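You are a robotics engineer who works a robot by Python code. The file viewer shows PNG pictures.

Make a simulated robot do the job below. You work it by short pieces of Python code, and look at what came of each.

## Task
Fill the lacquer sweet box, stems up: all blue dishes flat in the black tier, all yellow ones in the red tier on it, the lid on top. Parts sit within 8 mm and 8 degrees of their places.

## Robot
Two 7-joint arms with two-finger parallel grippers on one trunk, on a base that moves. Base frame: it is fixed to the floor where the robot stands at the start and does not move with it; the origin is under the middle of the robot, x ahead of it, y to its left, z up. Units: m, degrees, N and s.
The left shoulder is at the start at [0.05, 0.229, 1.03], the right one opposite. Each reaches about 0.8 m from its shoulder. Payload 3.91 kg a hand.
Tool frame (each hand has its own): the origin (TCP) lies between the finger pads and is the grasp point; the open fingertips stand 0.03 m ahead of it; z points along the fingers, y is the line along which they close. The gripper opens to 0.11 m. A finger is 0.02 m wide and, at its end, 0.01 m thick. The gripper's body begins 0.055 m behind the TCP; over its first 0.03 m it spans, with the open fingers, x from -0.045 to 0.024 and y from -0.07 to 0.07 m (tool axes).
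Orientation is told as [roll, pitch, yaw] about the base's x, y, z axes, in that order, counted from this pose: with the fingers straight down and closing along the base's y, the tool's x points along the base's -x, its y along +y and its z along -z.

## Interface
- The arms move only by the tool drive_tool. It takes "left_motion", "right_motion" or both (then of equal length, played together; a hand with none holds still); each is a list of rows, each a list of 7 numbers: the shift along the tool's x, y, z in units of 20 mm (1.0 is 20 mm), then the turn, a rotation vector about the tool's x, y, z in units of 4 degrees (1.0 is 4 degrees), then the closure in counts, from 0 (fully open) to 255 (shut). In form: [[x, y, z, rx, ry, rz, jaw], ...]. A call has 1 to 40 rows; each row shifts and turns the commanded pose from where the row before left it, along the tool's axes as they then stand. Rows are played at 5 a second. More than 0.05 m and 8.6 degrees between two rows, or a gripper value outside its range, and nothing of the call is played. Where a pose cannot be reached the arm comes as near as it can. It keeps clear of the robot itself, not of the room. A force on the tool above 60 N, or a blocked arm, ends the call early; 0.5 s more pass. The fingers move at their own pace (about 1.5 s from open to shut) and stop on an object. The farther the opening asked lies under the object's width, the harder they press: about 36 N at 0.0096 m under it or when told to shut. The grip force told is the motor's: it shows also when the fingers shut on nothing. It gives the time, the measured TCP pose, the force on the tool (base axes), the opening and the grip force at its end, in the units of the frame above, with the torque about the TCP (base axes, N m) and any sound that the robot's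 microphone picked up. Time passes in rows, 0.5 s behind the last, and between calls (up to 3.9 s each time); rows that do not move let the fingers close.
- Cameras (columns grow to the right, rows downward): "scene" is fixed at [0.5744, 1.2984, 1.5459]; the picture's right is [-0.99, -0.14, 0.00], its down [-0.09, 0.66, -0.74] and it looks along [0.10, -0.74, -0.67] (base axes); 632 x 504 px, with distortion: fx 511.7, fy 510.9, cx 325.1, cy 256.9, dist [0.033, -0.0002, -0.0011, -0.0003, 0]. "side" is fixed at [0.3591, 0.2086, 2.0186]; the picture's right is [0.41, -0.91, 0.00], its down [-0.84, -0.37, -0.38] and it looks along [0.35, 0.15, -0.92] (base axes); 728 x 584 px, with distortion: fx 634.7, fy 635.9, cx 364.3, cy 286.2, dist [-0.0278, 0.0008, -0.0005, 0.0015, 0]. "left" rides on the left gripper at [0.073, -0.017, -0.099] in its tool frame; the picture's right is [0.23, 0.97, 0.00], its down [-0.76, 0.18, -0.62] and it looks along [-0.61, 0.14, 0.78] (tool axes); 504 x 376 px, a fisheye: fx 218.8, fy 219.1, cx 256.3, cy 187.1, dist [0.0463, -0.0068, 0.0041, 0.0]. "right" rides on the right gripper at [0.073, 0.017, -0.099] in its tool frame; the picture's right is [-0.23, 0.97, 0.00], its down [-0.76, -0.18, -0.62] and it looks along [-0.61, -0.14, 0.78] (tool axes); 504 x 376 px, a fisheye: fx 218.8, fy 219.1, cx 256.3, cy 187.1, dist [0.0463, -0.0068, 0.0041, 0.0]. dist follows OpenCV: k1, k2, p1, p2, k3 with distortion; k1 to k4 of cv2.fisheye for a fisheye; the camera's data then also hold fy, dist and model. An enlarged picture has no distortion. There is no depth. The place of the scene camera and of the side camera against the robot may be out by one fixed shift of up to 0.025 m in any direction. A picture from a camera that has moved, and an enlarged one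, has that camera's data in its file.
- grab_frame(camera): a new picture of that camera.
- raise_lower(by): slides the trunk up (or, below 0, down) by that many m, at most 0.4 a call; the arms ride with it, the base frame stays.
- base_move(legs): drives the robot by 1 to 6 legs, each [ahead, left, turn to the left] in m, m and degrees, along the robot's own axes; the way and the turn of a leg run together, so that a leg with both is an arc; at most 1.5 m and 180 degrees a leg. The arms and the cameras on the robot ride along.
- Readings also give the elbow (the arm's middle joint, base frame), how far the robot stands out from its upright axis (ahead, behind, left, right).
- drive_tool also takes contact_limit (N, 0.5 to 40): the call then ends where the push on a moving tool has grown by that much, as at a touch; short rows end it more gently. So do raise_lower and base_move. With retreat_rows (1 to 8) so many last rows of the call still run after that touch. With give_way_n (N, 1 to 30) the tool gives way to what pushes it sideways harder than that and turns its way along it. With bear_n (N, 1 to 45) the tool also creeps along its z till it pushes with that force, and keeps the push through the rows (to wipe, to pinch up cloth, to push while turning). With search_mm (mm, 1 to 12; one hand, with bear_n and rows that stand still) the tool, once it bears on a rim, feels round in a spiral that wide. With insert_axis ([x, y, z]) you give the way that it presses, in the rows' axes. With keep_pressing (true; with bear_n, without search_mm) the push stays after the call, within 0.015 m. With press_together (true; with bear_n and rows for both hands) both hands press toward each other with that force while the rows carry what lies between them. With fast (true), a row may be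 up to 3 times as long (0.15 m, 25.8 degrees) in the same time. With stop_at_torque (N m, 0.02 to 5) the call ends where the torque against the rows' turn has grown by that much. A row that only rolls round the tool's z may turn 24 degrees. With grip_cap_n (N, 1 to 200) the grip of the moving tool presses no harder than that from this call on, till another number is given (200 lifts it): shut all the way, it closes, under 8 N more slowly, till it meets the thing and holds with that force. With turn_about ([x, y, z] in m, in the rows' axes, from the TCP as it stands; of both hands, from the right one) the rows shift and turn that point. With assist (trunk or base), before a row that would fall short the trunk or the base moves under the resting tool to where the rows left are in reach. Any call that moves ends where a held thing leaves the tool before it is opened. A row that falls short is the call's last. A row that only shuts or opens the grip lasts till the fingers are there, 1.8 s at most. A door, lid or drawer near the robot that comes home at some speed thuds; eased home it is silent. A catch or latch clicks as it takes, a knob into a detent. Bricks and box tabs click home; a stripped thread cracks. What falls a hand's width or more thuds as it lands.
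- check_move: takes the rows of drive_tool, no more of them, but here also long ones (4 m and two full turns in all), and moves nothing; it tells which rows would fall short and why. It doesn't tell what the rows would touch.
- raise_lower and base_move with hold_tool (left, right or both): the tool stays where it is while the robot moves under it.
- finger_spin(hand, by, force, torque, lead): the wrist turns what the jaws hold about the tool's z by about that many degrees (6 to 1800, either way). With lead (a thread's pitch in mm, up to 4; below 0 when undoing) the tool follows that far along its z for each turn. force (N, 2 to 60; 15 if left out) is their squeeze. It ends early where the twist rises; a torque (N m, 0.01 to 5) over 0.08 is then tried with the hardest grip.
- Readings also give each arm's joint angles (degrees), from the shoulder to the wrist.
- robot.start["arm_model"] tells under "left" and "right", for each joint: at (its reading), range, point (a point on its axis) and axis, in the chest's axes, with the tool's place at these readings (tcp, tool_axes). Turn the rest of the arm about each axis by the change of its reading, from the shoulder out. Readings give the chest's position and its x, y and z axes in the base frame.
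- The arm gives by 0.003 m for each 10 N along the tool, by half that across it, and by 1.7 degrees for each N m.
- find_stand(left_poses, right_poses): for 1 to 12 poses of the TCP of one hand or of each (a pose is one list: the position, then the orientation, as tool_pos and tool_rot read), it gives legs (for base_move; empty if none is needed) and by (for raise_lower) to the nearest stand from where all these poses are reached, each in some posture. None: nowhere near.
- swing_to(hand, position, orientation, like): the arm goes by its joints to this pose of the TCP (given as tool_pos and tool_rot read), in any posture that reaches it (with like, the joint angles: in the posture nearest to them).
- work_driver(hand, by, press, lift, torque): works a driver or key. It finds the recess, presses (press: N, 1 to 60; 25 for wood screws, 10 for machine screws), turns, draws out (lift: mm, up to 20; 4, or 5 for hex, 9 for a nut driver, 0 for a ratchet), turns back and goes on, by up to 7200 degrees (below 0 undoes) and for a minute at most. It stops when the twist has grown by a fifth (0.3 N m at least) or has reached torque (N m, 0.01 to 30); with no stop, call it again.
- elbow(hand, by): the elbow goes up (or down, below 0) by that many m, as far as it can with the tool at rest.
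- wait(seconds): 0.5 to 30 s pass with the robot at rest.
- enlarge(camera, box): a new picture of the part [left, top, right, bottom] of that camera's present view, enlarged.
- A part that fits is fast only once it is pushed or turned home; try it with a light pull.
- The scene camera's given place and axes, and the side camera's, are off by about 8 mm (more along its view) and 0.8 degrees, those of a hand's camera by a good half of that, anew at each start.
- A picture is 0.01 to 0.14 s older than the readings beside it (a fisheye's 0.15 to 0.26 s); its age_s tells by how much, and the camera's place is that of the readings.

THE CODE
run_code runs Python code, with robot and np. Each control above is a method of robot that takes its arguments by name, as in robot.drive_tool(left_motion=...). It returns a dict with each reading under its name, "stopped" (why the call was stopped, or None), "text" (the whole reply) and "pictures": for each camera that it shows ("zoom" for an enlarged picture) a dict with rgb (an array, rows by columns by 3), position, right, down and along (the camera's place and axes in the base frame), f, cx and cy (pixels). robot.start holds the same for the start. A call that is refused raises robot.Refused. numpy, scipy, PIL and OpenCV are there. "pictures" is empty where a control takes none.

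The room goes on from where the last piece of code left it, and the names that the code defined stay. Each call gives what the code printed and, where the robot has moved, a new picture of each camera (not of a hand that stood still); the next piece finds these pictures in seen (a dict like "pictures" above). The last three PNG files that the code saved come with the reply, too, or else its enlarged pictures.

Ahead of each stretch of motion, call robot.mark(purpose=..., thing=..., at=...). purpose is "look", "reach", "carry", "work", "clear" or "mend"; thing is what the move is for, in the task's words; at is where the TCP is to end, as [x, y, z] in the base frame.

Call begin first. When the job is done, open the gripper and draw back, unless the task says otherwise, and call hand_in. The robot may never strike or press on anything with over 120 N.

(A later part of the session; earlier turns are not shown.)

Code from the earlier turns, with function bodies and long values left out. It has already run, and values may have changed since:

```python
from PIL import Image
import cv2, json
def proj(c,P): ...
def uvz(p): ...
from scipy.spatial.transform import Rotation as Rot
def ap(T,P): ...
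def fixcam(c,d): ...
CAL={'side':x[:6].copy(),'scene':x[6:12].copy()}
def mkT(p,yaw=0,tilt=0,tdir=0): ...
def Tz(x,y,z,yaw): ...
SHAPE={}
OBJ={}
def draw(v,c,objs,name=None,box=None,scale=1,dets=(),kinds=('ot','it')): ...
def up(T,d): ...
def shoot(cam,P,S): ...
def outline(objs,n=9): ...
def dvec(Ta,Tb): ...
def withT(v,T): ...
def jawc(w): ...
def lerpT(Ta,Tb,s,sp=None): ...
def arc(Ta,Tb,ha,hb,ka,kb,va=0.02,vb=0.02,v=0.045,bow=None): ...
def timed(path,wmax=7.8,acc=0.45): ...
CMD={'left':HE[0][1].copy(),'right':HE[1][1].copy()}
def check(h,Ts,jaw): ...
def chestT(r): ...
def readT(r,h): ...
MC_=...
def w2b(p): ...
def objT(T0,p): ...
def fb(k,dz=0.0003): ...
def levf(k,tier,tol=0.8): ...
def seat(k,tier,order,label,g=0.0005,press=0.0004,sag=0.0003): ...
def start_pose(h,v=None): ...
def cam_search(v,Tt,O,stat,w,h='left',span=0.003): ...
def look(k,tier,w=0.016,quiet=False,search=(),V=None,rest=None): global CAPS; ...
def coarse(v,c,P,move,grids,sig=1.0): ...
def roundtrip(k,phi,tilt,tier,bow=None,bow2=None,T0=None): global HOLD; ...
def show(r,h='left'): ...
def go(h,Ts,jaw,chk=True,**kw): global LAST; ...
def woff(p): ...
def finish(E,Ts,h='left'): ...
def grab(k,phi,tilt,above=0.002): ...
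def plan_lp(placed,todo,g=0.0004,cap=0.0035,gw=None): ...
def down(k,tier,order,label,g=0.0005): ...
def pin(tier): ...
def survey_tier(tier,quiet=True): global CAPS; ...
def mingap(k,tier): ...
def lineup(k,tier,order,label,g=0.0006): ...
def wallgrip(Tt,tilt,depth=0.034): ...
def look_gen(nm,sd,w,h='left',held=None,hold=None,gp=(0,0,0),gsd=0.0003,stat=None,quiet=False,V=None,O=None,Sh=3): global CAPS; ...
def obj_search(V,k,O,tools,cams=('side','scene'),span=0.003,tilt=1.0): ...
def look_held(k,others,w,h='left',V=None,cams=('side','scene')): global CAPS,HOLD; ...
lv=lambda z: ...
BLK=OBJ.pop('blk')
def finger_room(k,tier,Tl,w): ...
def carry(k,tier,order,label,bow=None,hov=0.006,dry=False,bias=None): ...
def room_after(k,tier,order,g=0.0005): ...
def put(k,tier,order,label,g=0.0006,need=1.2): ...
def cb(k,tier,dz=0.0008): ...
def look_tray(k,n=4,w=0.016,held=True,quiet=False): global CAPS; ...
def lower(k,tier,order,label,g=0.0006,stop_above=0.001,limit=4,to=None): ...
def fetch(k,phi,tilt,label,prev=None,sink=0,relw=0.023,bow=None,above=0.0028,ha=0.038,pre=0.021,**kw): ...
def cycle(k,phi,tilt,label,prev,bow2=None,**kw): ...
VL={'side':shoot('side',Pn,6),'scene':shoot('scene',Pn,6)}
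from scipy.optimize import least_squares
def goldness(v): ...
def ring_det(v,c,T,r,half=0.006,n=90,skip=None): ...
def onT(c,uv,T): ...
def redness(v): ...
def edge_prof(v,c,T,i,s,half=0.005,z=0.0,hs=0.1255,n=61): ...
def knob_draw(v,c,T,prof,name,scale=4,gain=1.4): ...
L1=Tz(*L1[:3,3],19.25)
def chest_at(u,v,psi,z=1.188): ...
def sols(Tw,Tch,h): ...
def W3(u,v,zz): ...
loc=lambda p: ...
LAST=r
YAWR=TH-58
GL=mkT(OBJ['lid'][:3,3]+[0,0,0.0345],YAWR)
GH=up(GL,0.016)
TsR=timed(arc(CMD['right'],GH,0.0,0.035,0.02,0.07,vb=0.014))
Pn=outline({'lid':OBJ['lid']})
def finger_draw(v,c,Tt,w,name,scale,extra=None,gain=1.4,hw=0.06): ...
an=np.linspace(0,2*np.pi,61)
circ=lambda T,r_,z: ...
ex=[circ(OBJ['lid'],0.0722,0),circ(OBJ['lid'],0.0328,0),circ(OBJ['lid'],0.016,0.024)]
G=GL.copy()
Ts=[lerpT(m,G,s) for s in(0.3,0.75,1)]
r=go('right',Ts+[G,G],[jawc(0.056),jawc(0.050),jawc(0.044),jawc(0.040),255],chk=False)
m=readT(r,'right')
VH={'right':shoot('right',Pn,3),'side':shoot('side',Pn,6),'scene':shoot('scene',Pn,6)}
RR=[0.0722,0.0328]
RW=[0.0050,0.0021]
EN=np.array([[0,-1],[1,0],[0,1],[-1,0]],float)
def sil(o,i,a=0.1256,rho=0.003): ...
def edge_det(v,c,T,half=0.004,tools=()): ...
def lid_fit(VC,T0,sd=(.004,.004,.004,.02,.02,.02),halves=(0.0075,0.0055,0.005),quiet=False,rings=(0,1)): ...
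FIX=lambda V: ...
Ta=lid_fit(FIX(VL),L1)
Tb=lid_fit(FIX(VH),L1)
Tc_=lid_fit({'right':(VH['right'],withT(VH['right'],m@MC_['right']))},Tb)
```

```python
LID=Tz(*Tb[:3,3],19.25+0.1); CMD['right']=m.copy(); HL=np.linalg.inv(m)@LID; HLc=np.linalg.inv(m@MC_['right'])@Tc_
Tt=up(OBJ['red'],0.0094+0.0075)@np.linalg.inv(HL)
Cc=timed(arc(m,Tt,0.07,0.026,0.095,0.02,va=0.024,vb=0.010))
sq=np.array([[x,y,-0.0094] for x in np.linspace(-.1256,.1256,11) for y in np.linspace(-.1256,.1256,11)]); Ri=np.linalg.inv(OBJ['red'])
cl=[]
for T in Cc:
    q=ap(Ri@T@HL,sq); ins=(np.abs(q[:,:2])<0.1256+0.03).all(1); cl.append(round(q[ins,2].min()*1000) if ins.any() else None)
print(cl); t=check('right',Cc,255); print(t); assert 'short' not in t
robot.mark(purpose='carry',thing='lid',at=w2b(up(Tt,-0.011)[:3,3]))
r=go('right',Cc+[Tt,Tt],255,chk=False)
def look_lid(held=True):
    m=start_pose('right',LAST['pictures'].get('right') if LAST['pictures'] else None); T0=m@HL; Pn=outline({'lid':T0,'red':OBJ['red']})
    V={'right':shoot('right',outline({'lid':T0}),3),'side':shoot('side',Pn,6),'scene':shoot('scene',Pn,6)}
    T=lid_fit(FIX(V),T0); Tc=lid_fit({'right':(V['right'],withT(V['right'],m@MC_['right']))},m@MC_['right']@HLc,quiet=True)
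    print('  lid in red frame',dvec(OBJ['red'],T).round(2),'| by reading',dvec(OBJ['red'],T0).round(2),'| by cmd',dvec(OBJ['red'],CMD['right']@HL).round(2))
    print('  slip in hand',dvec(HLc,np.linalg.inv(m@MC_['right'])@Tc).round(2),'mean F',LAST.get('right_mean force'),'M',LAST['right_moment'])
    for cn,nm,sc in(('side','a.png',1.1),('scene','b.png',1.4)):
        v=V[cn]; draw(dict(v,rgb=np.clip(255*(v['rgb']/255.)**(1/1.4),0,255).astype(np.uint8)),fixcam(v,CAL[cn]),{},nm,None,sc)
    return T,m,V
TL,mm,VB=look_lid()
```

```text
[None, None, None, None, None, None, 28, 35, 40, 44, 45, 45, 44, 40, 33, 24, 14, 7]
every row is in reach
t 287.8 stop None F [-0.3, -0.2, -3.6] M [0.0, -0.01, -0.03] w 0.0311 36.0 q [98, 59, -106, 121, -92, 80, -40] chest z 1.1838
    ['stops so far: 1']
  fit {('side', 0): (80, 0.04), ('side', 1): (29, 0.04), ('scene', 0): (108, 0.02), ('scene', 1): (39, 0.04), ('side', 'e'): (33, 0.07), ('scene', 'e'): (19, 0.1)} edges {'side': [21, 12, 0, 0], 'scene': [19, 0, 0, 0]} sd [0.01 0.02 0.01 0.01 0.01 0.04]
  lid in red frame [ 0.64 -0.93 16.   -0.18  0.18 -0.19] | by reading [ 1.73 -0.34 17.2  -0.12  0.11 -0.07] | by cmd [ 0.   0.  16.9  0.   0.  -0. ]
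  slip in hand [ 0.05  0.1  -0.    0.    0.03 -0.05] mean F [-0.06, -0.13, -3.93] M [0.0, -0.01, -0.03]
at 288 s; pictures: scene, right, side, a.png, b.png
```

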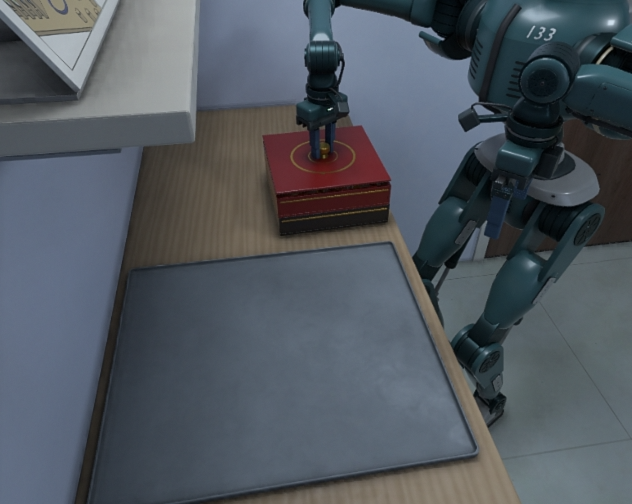

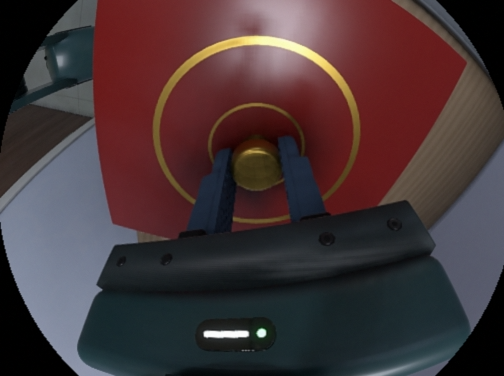

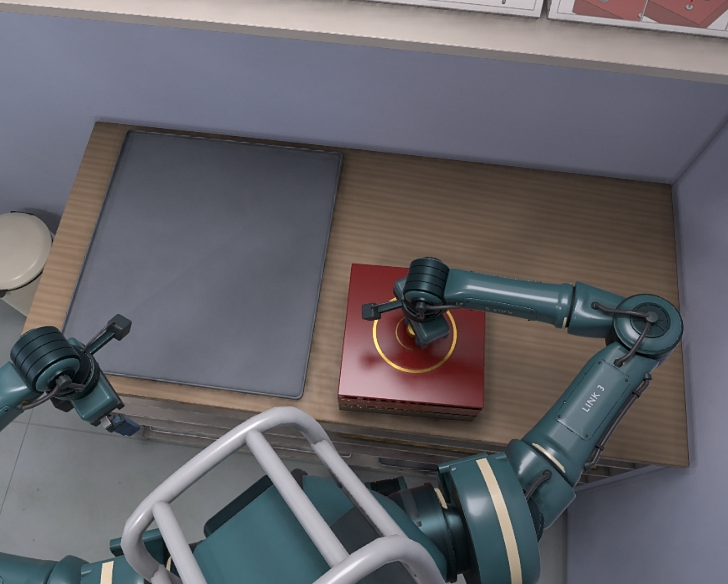

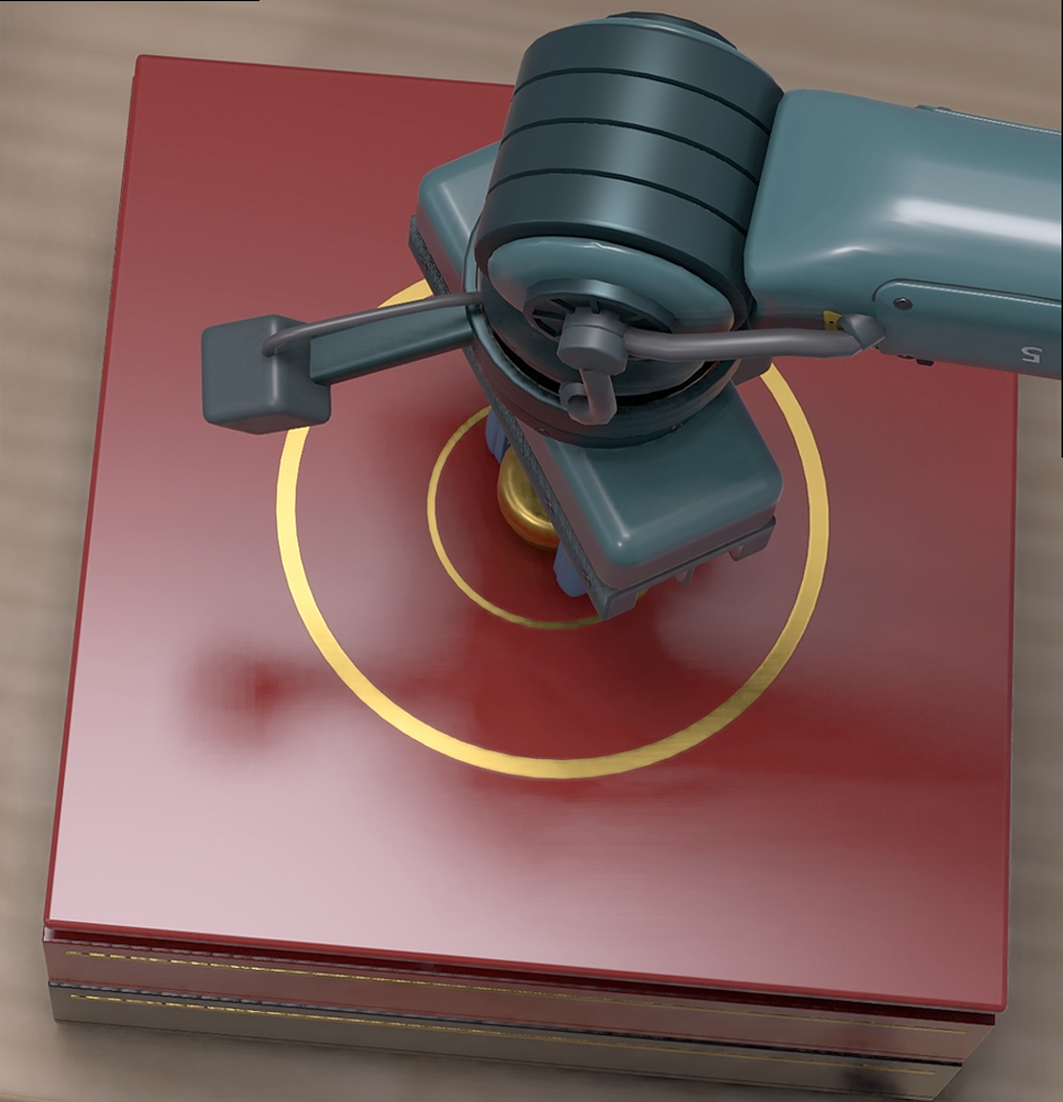

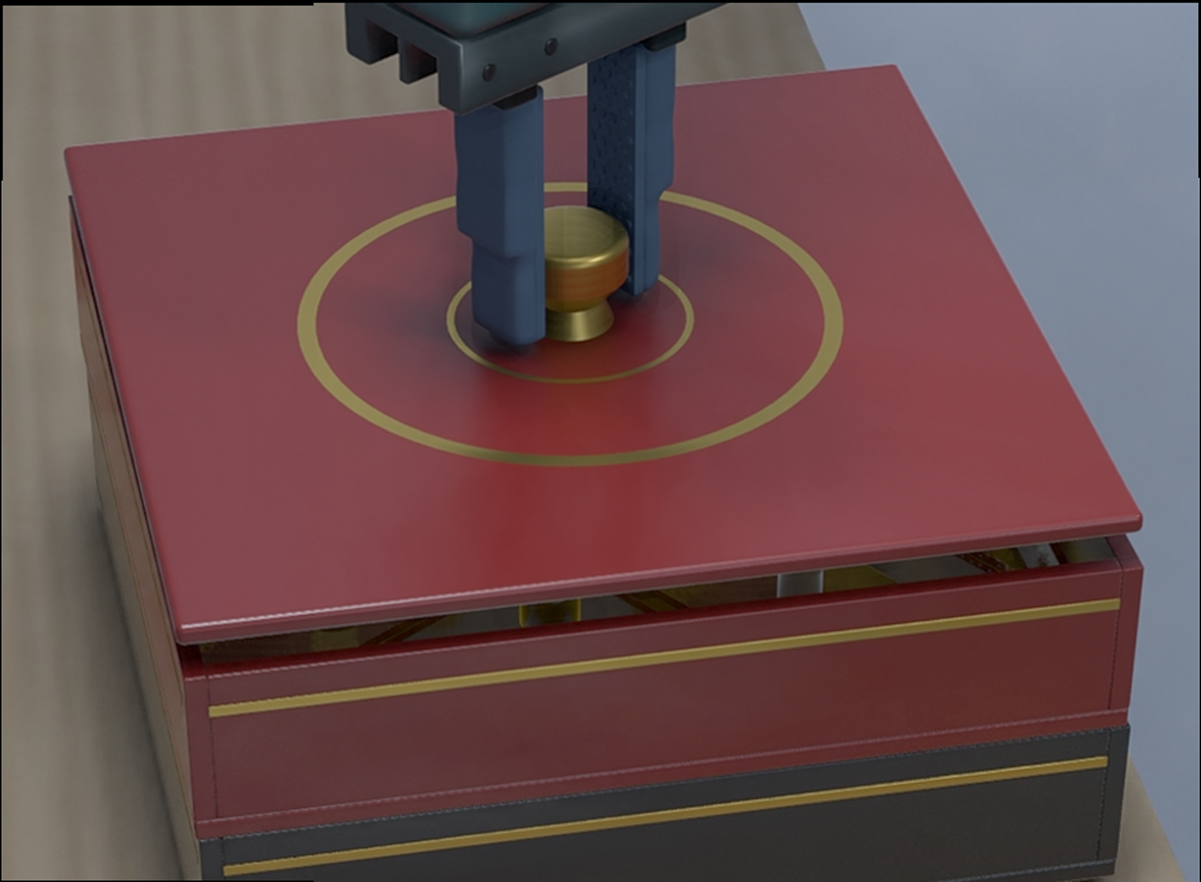

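```python
HL=np.linalg.inv(CMD['right'])@TL   # lid relative to the commanded pose
at=lambda z:up(OBJ['red'],z)@np.linalg.inv(HL)
Ts=[lerpT(up(CMD['right'],-0.002),at(0.014),0.8),at(0.0115),at(0.009),at(0.0065),at(0.004)]
robot.mark(purpose='carry',thing='lid',at=w2b(at(0.006)[:3,3]))
HLr=np.linalg.inv(mm)@TL
r=go('right',Ts+[Ts[-1]]*2,255,contact_limit=9)
HLcmd=HL; HL=HLr
TL2,mm2,VB=look_lid()
```

```text
t 289.4 stop None F [3.2, -0.8, 0.3] M [-0.04, 0.02, 0.07] w 0.0311 35.6 q [96, 59, -107, 122, -94, 78, -39] chest z 1.1839
    ['stops so far: 1']
  fit {('side', 0): (83, 0.04), ('side', 1): (29, 0.05), ('scene', 0): (108, 0.03), ('scene', 1): (37, 0.05), ('side', 'e'): (34, 0.09), ('scene', 'e'): (19, 0.09)} edges {'side': [21, 13, 0, 0], 'scene': [19, 0, 0, 0]} sd [0.01 0.02 0.01 0.01 0.01 0.04]
  lid in red frame [-1.02  0.1   6.19  0.03 -0.07 -0.01] | by reading [-0.83 -0.32  4.9   0.08 -0.1  -0.04] | by cmd [-1.73  0.33  3.69  0.12 -0.11  0.07]
  slip in hand [-0.01  0.07  0.06 -0.13  0.28  0.02] mean F [1.84, 0.18, -0.5] M [-0.04, 0.02, 0.07]
at 289 s; pictures: scene, right, side, a.png, b.png
```

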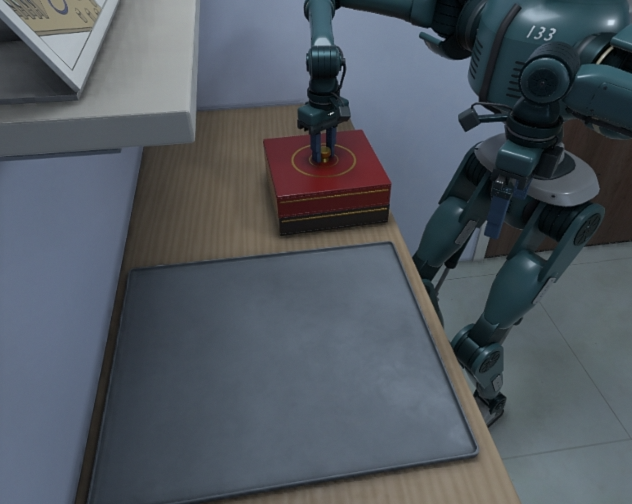

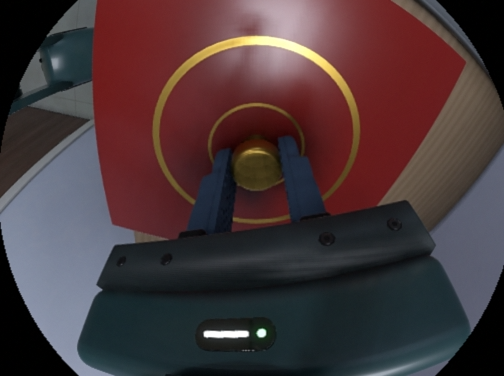

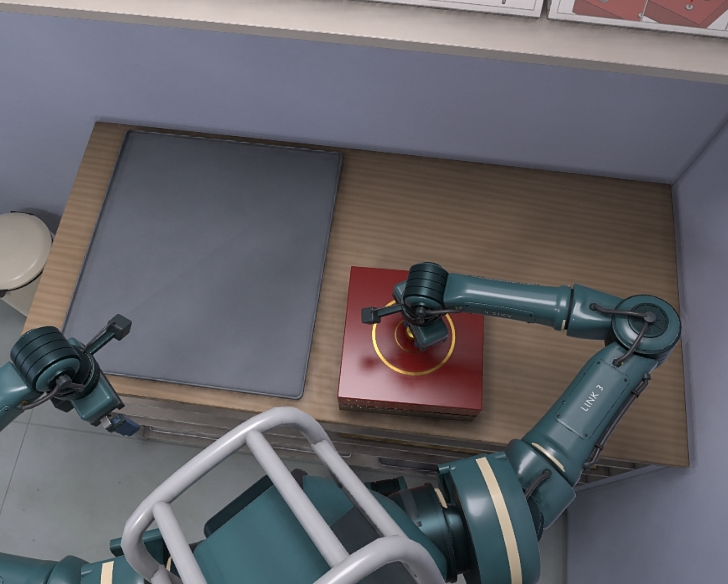

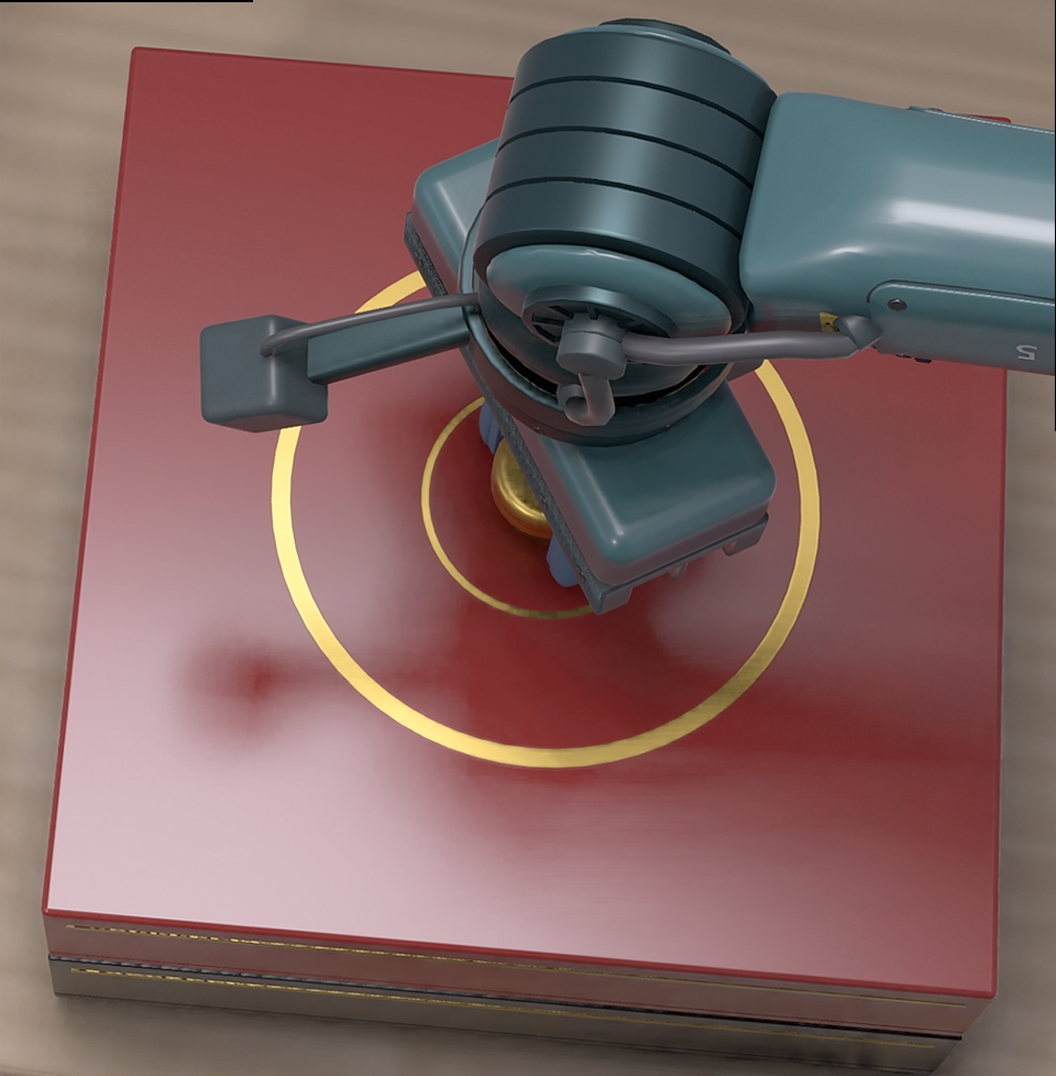

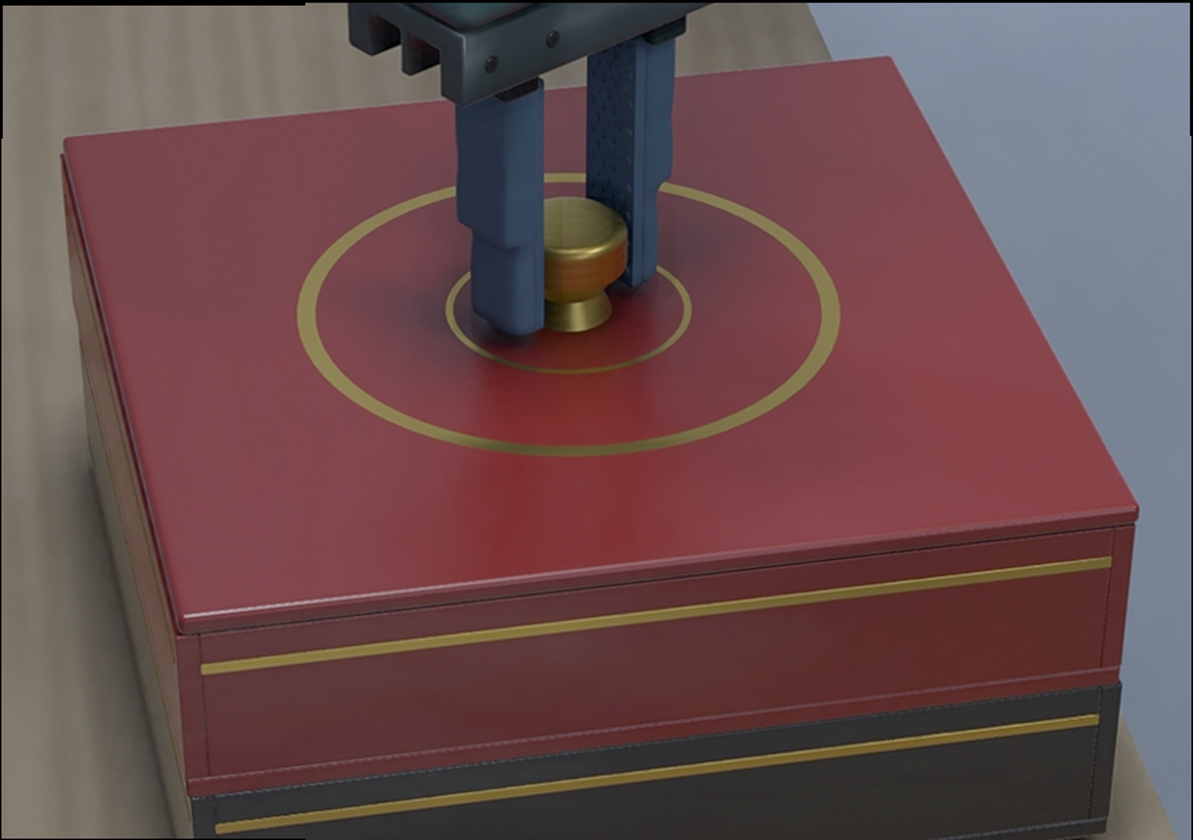

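```python
T0=CMD['right'].copy(); T1=T0.copy(); T1[:3,3]+=OBJ['red'][:3,0]*0.0006+[0,0,-0.0015]; T2=up(T1,-0.002)
robot.mark(purpose='work',thing='lid',at=w2b(mm2[:3,3]))
r=go('right',[T1,T2,T2,T2],255,contact_limit=14)
TL3,mm3,VB=look_lid()
```

```text
t 290.4 stop None F [0.7, -3.8, 6.6] M [-0.02, 0.01, 0.04] w 0.0311 36.2 q [96, 59, -107, 122, -94, 78, -39] chest z 1.1854
    ['stops so far: 1']
  fit {('side', 0): (82, 0.04), ('side', 1): (29, 0.05), ('scene', 0): (108, 0.03), ('scene', 1): (38, 0.05), ('side', 'e'): (34, 0.08), ('scene', 'e'): (19, 0.1)} edges {'side': [21, 13, 0, 0], 'scene': [19, 0, 0, 0]} sd [0.01 0.02 0.01 0.01 0.01 0.04]
  lid in red frame [-1.02  0.12  6.18  0.03 -0.07 -0.01] | by reading [-0.83 -0.32  4.9   0.08 -0.1  -0.04] | by cmd [-1.13  0.33  0.19  0.12 -0.11  0.07]
  slip in hand [-0.02  0.07  0.06 -0.11  0.29  0.02] mean F [0.67, -4.1, 8.03] M [-0.02, 0.01, 0.04]
at 290 s; pictures: scene, side, a.png, b.png
```

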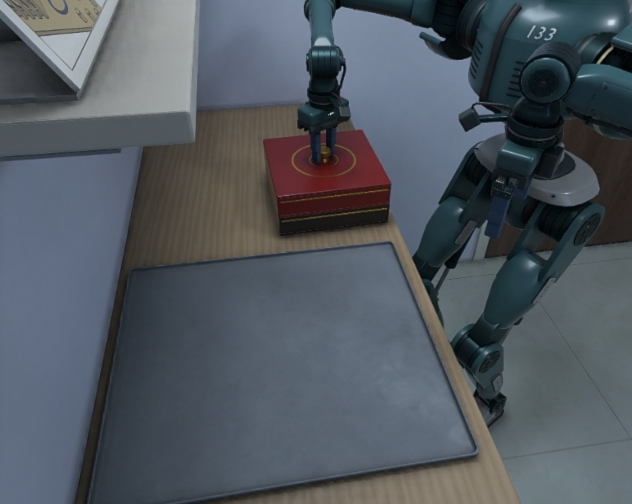

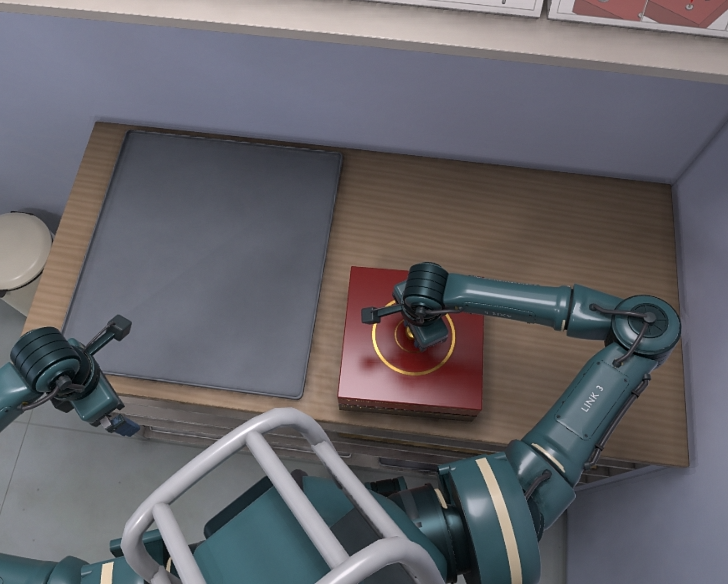

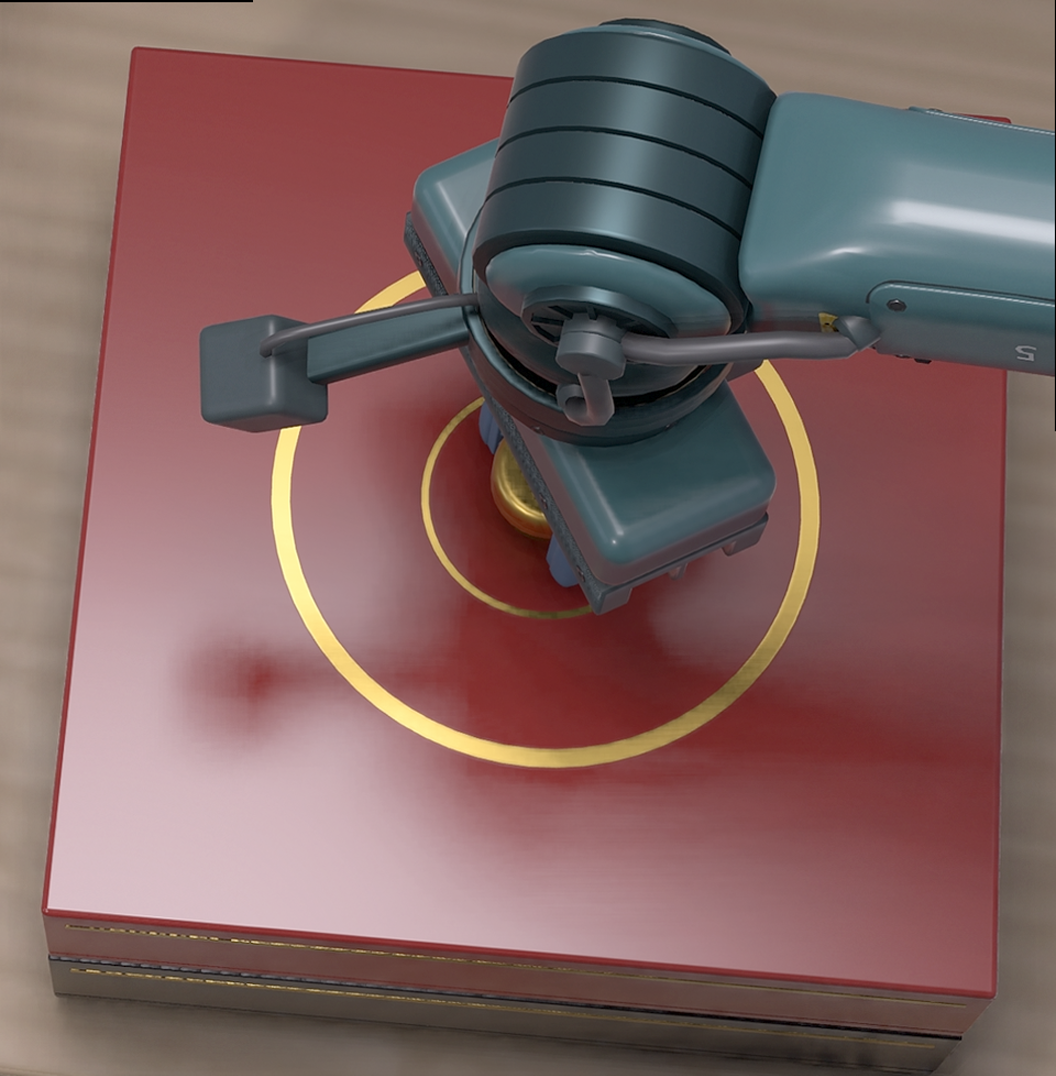

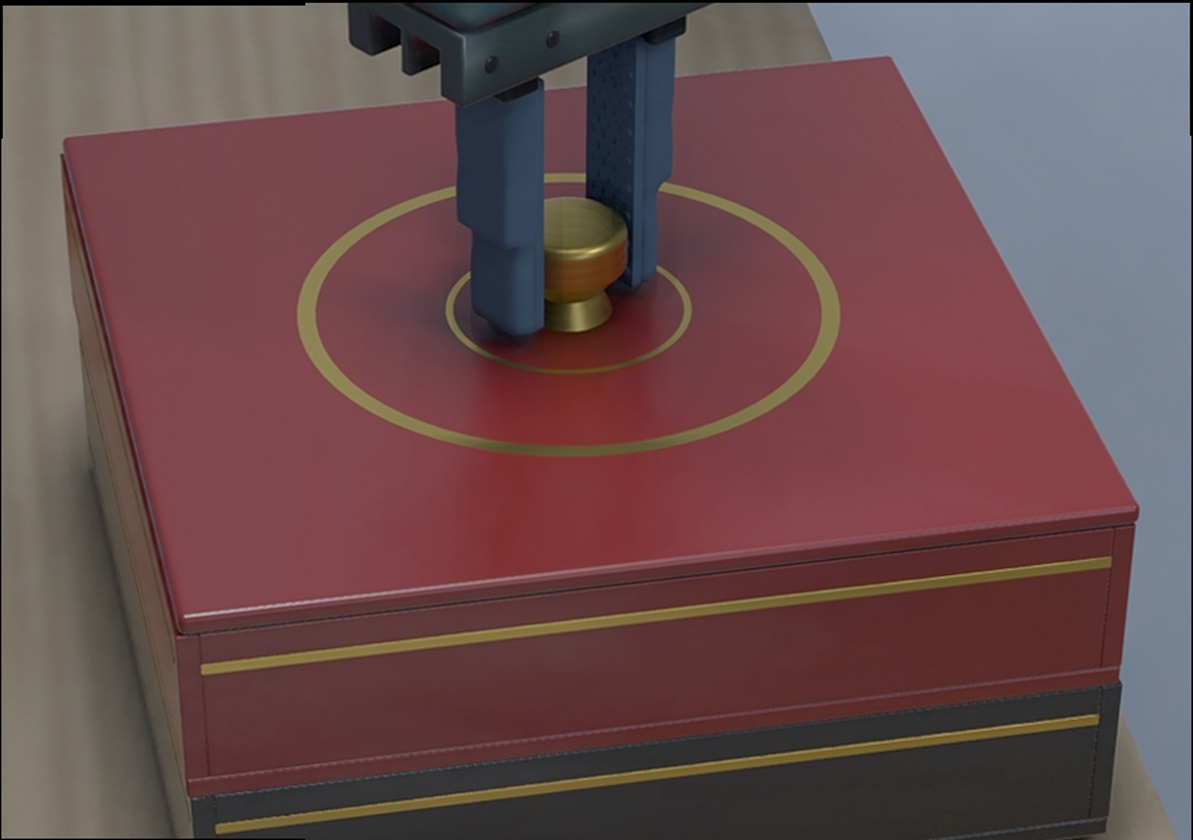

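```python
Tu=up(CMD['right'],0.003); Tp=mkT(W3(0.70,-0.07,1.125),YAWR)
Ts=timed(arc(Tu,Tp,0.045,0.0,0.05,0.0,va=0.024)); print(uvz(np.array([T[:3,3] for T in Ts])).round(3))
d,o=sols(Tp,chestT(LAST),'right'); print([(a[0],a[2][1].round(2)) for a in o])
t=check('right',[Tu]+Ts,0); print(t); assert 'short' not in t
robot.mark(purpose='clear',thing='lid',at=w2b(Tp[:3,3]))
r=go('right',[Tu,Tu],[255,jawc(0.048)],chk=False); assert r['right_gripper_width']>0.044
r=go('right',Ts,0,chk=False); print(uvz(r['right_elbow']),r['left_gripper_width'],r['left_tool_pos'],r['right_tool_pos'])
Pn=outline({'lid':TL3,'red':OBJ['red']}); Pn=np.vstack([Pn,Pn-[0,0,0.06]])
VF={'side':shoot('side',Pn,6),'scene':shoot('scene',Pn,6)}
TF=lid_fit(FIX(VF),TL3); print('lid vs red',dvec(OBJ['red'],TF).round(2),'lid vs black',dvec(BLK,TF).round(2))
for cn,nm,sc in(('side','a.png',1.0),('scene','b.png',1.3)):
    v=VF[cn]; c=fixcam(v,CAL[cn]); a=np.clip(255*(v['rgb']/255.)**(1/1.4),0,255).astype(np.uint8)
    a=cv2.resize(a,None,fx=sc,fy=sc,interpolation=cv2.INTER_CUBIC)
    for T in(BLK,OBJ['red']):
        for q in proj(c,ap(T,np.c_[SHAPE['tier']['poly'],np.zeros(4)])): cv2.circle(a,tuple(int(x) for x in((q+0.5)*sc-0.5)*16),40,(0,255,0),1,cv2.LINE_AA,4)
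    Image.fromarray(a).save(nm)
```

```text
[[ 0.761  0.055  0.954]
 [ 0.761  0.055  0.975]
 [ 0.761  0.055  0.998]
 [ 0.753  0.039  1.028]
 [ 0.741  0.013  1.058]
 [ 0.727 -0.016  1.084]
 [ 0.712 -0.044  1.107]
 [ 0.703 -0.064  1.121]
 [ 0.7   -0.07   1.125]]
[(np.int64(80), np.float64(-0.33))]
every row is in reach
t 291.2 stop None F [0.0, 0.6, -0.2] M [0.03, 0.01, 0.03] w 0.0477 0.2 q [96, 59, -107, 122, -94, 78, -39] chest z 1.1852
    ['stops so far: 1']
t 293.3 stop None F [-0.4, -0.2, 0.0] M [-0.03, 0.01, 0.01] w 0.11 0.0 q [118, 86, -89, 133, -67, 110, -50] chest z 1.1873
    ['stops so far: 1']
[[ 0.5971 -0.3326  1.2083]] 0.1102 [0.3821, 0.6457, 1.0882] [0.6886, 0.137, 1.1251]
  fit {('side', 0): (113, 0.05), ('side', 1): (60, 0.06), ('scene', 0): (120, 0.05), ('scene', 1): (52, 0.05), ('side', 'e'): (48, 0.12), ('scene', 'e'): (28, 0.13)} edges {'side': [19, 29, 0, 0], 'scene': [28, 0, 0, 0]} sd [0.01 0.01 0.01 0.01 0.01 0.03]
lid vs red [-0.98  0.21  6.23  0.02 -0.08  0.03] lid vs black [-0.1   0.27 57.27  0.02 -0.08  0.04]
at 293 s; pictures: scene, right, side, a.png, b.png
```

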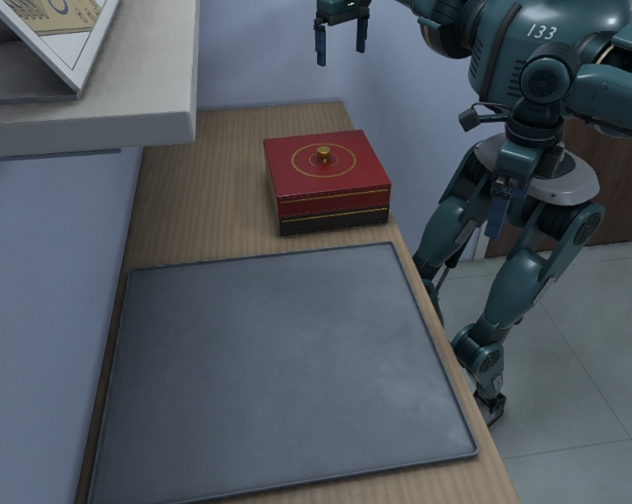

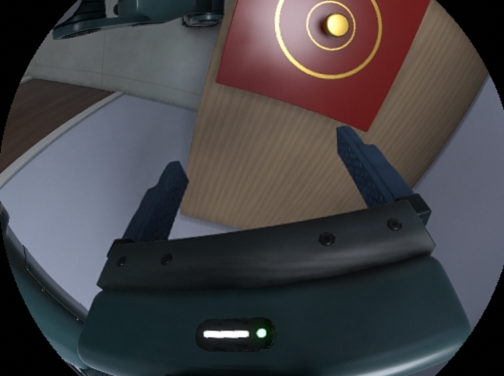

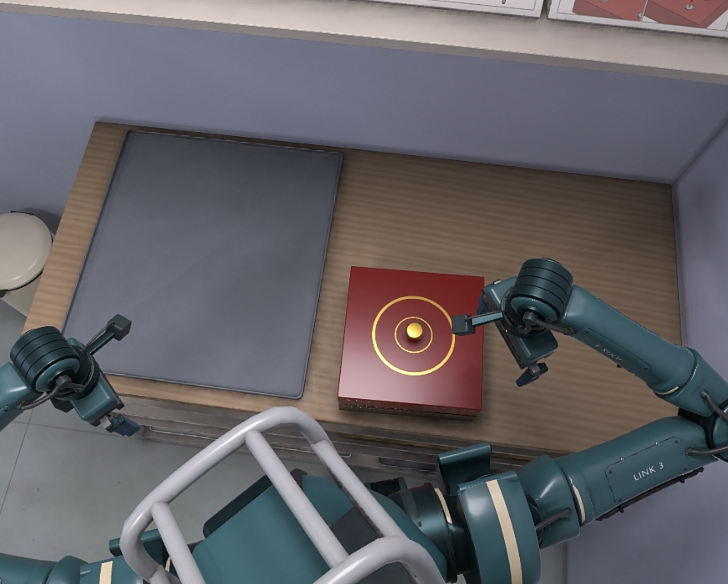

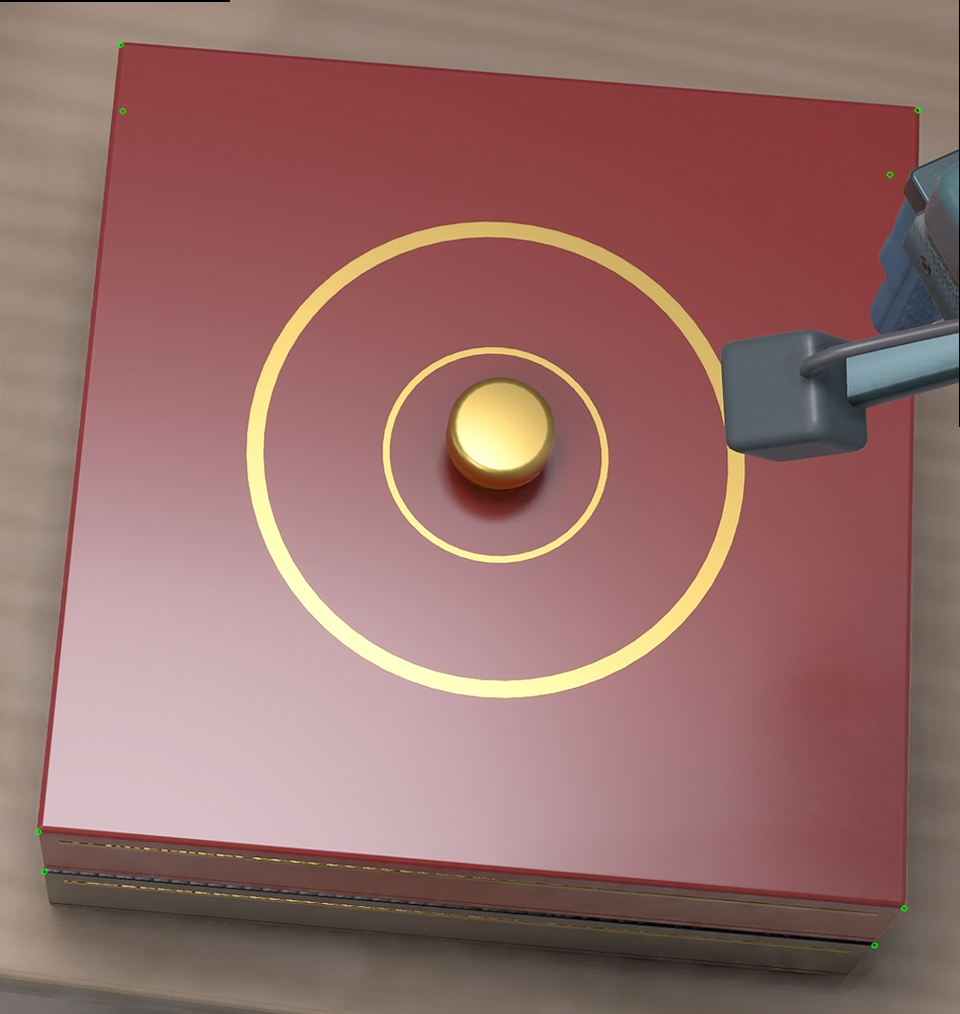

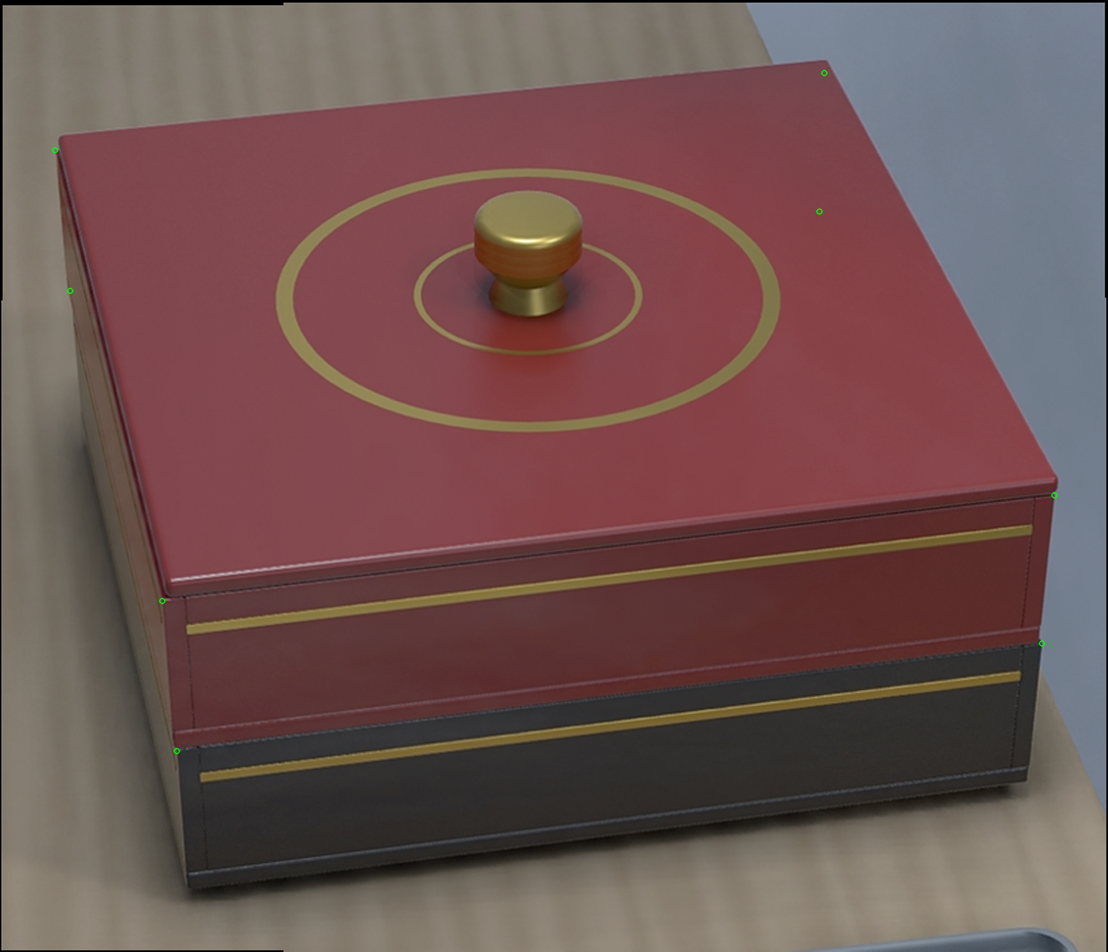

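Request:
hand_in()

```text
Handed in.
```

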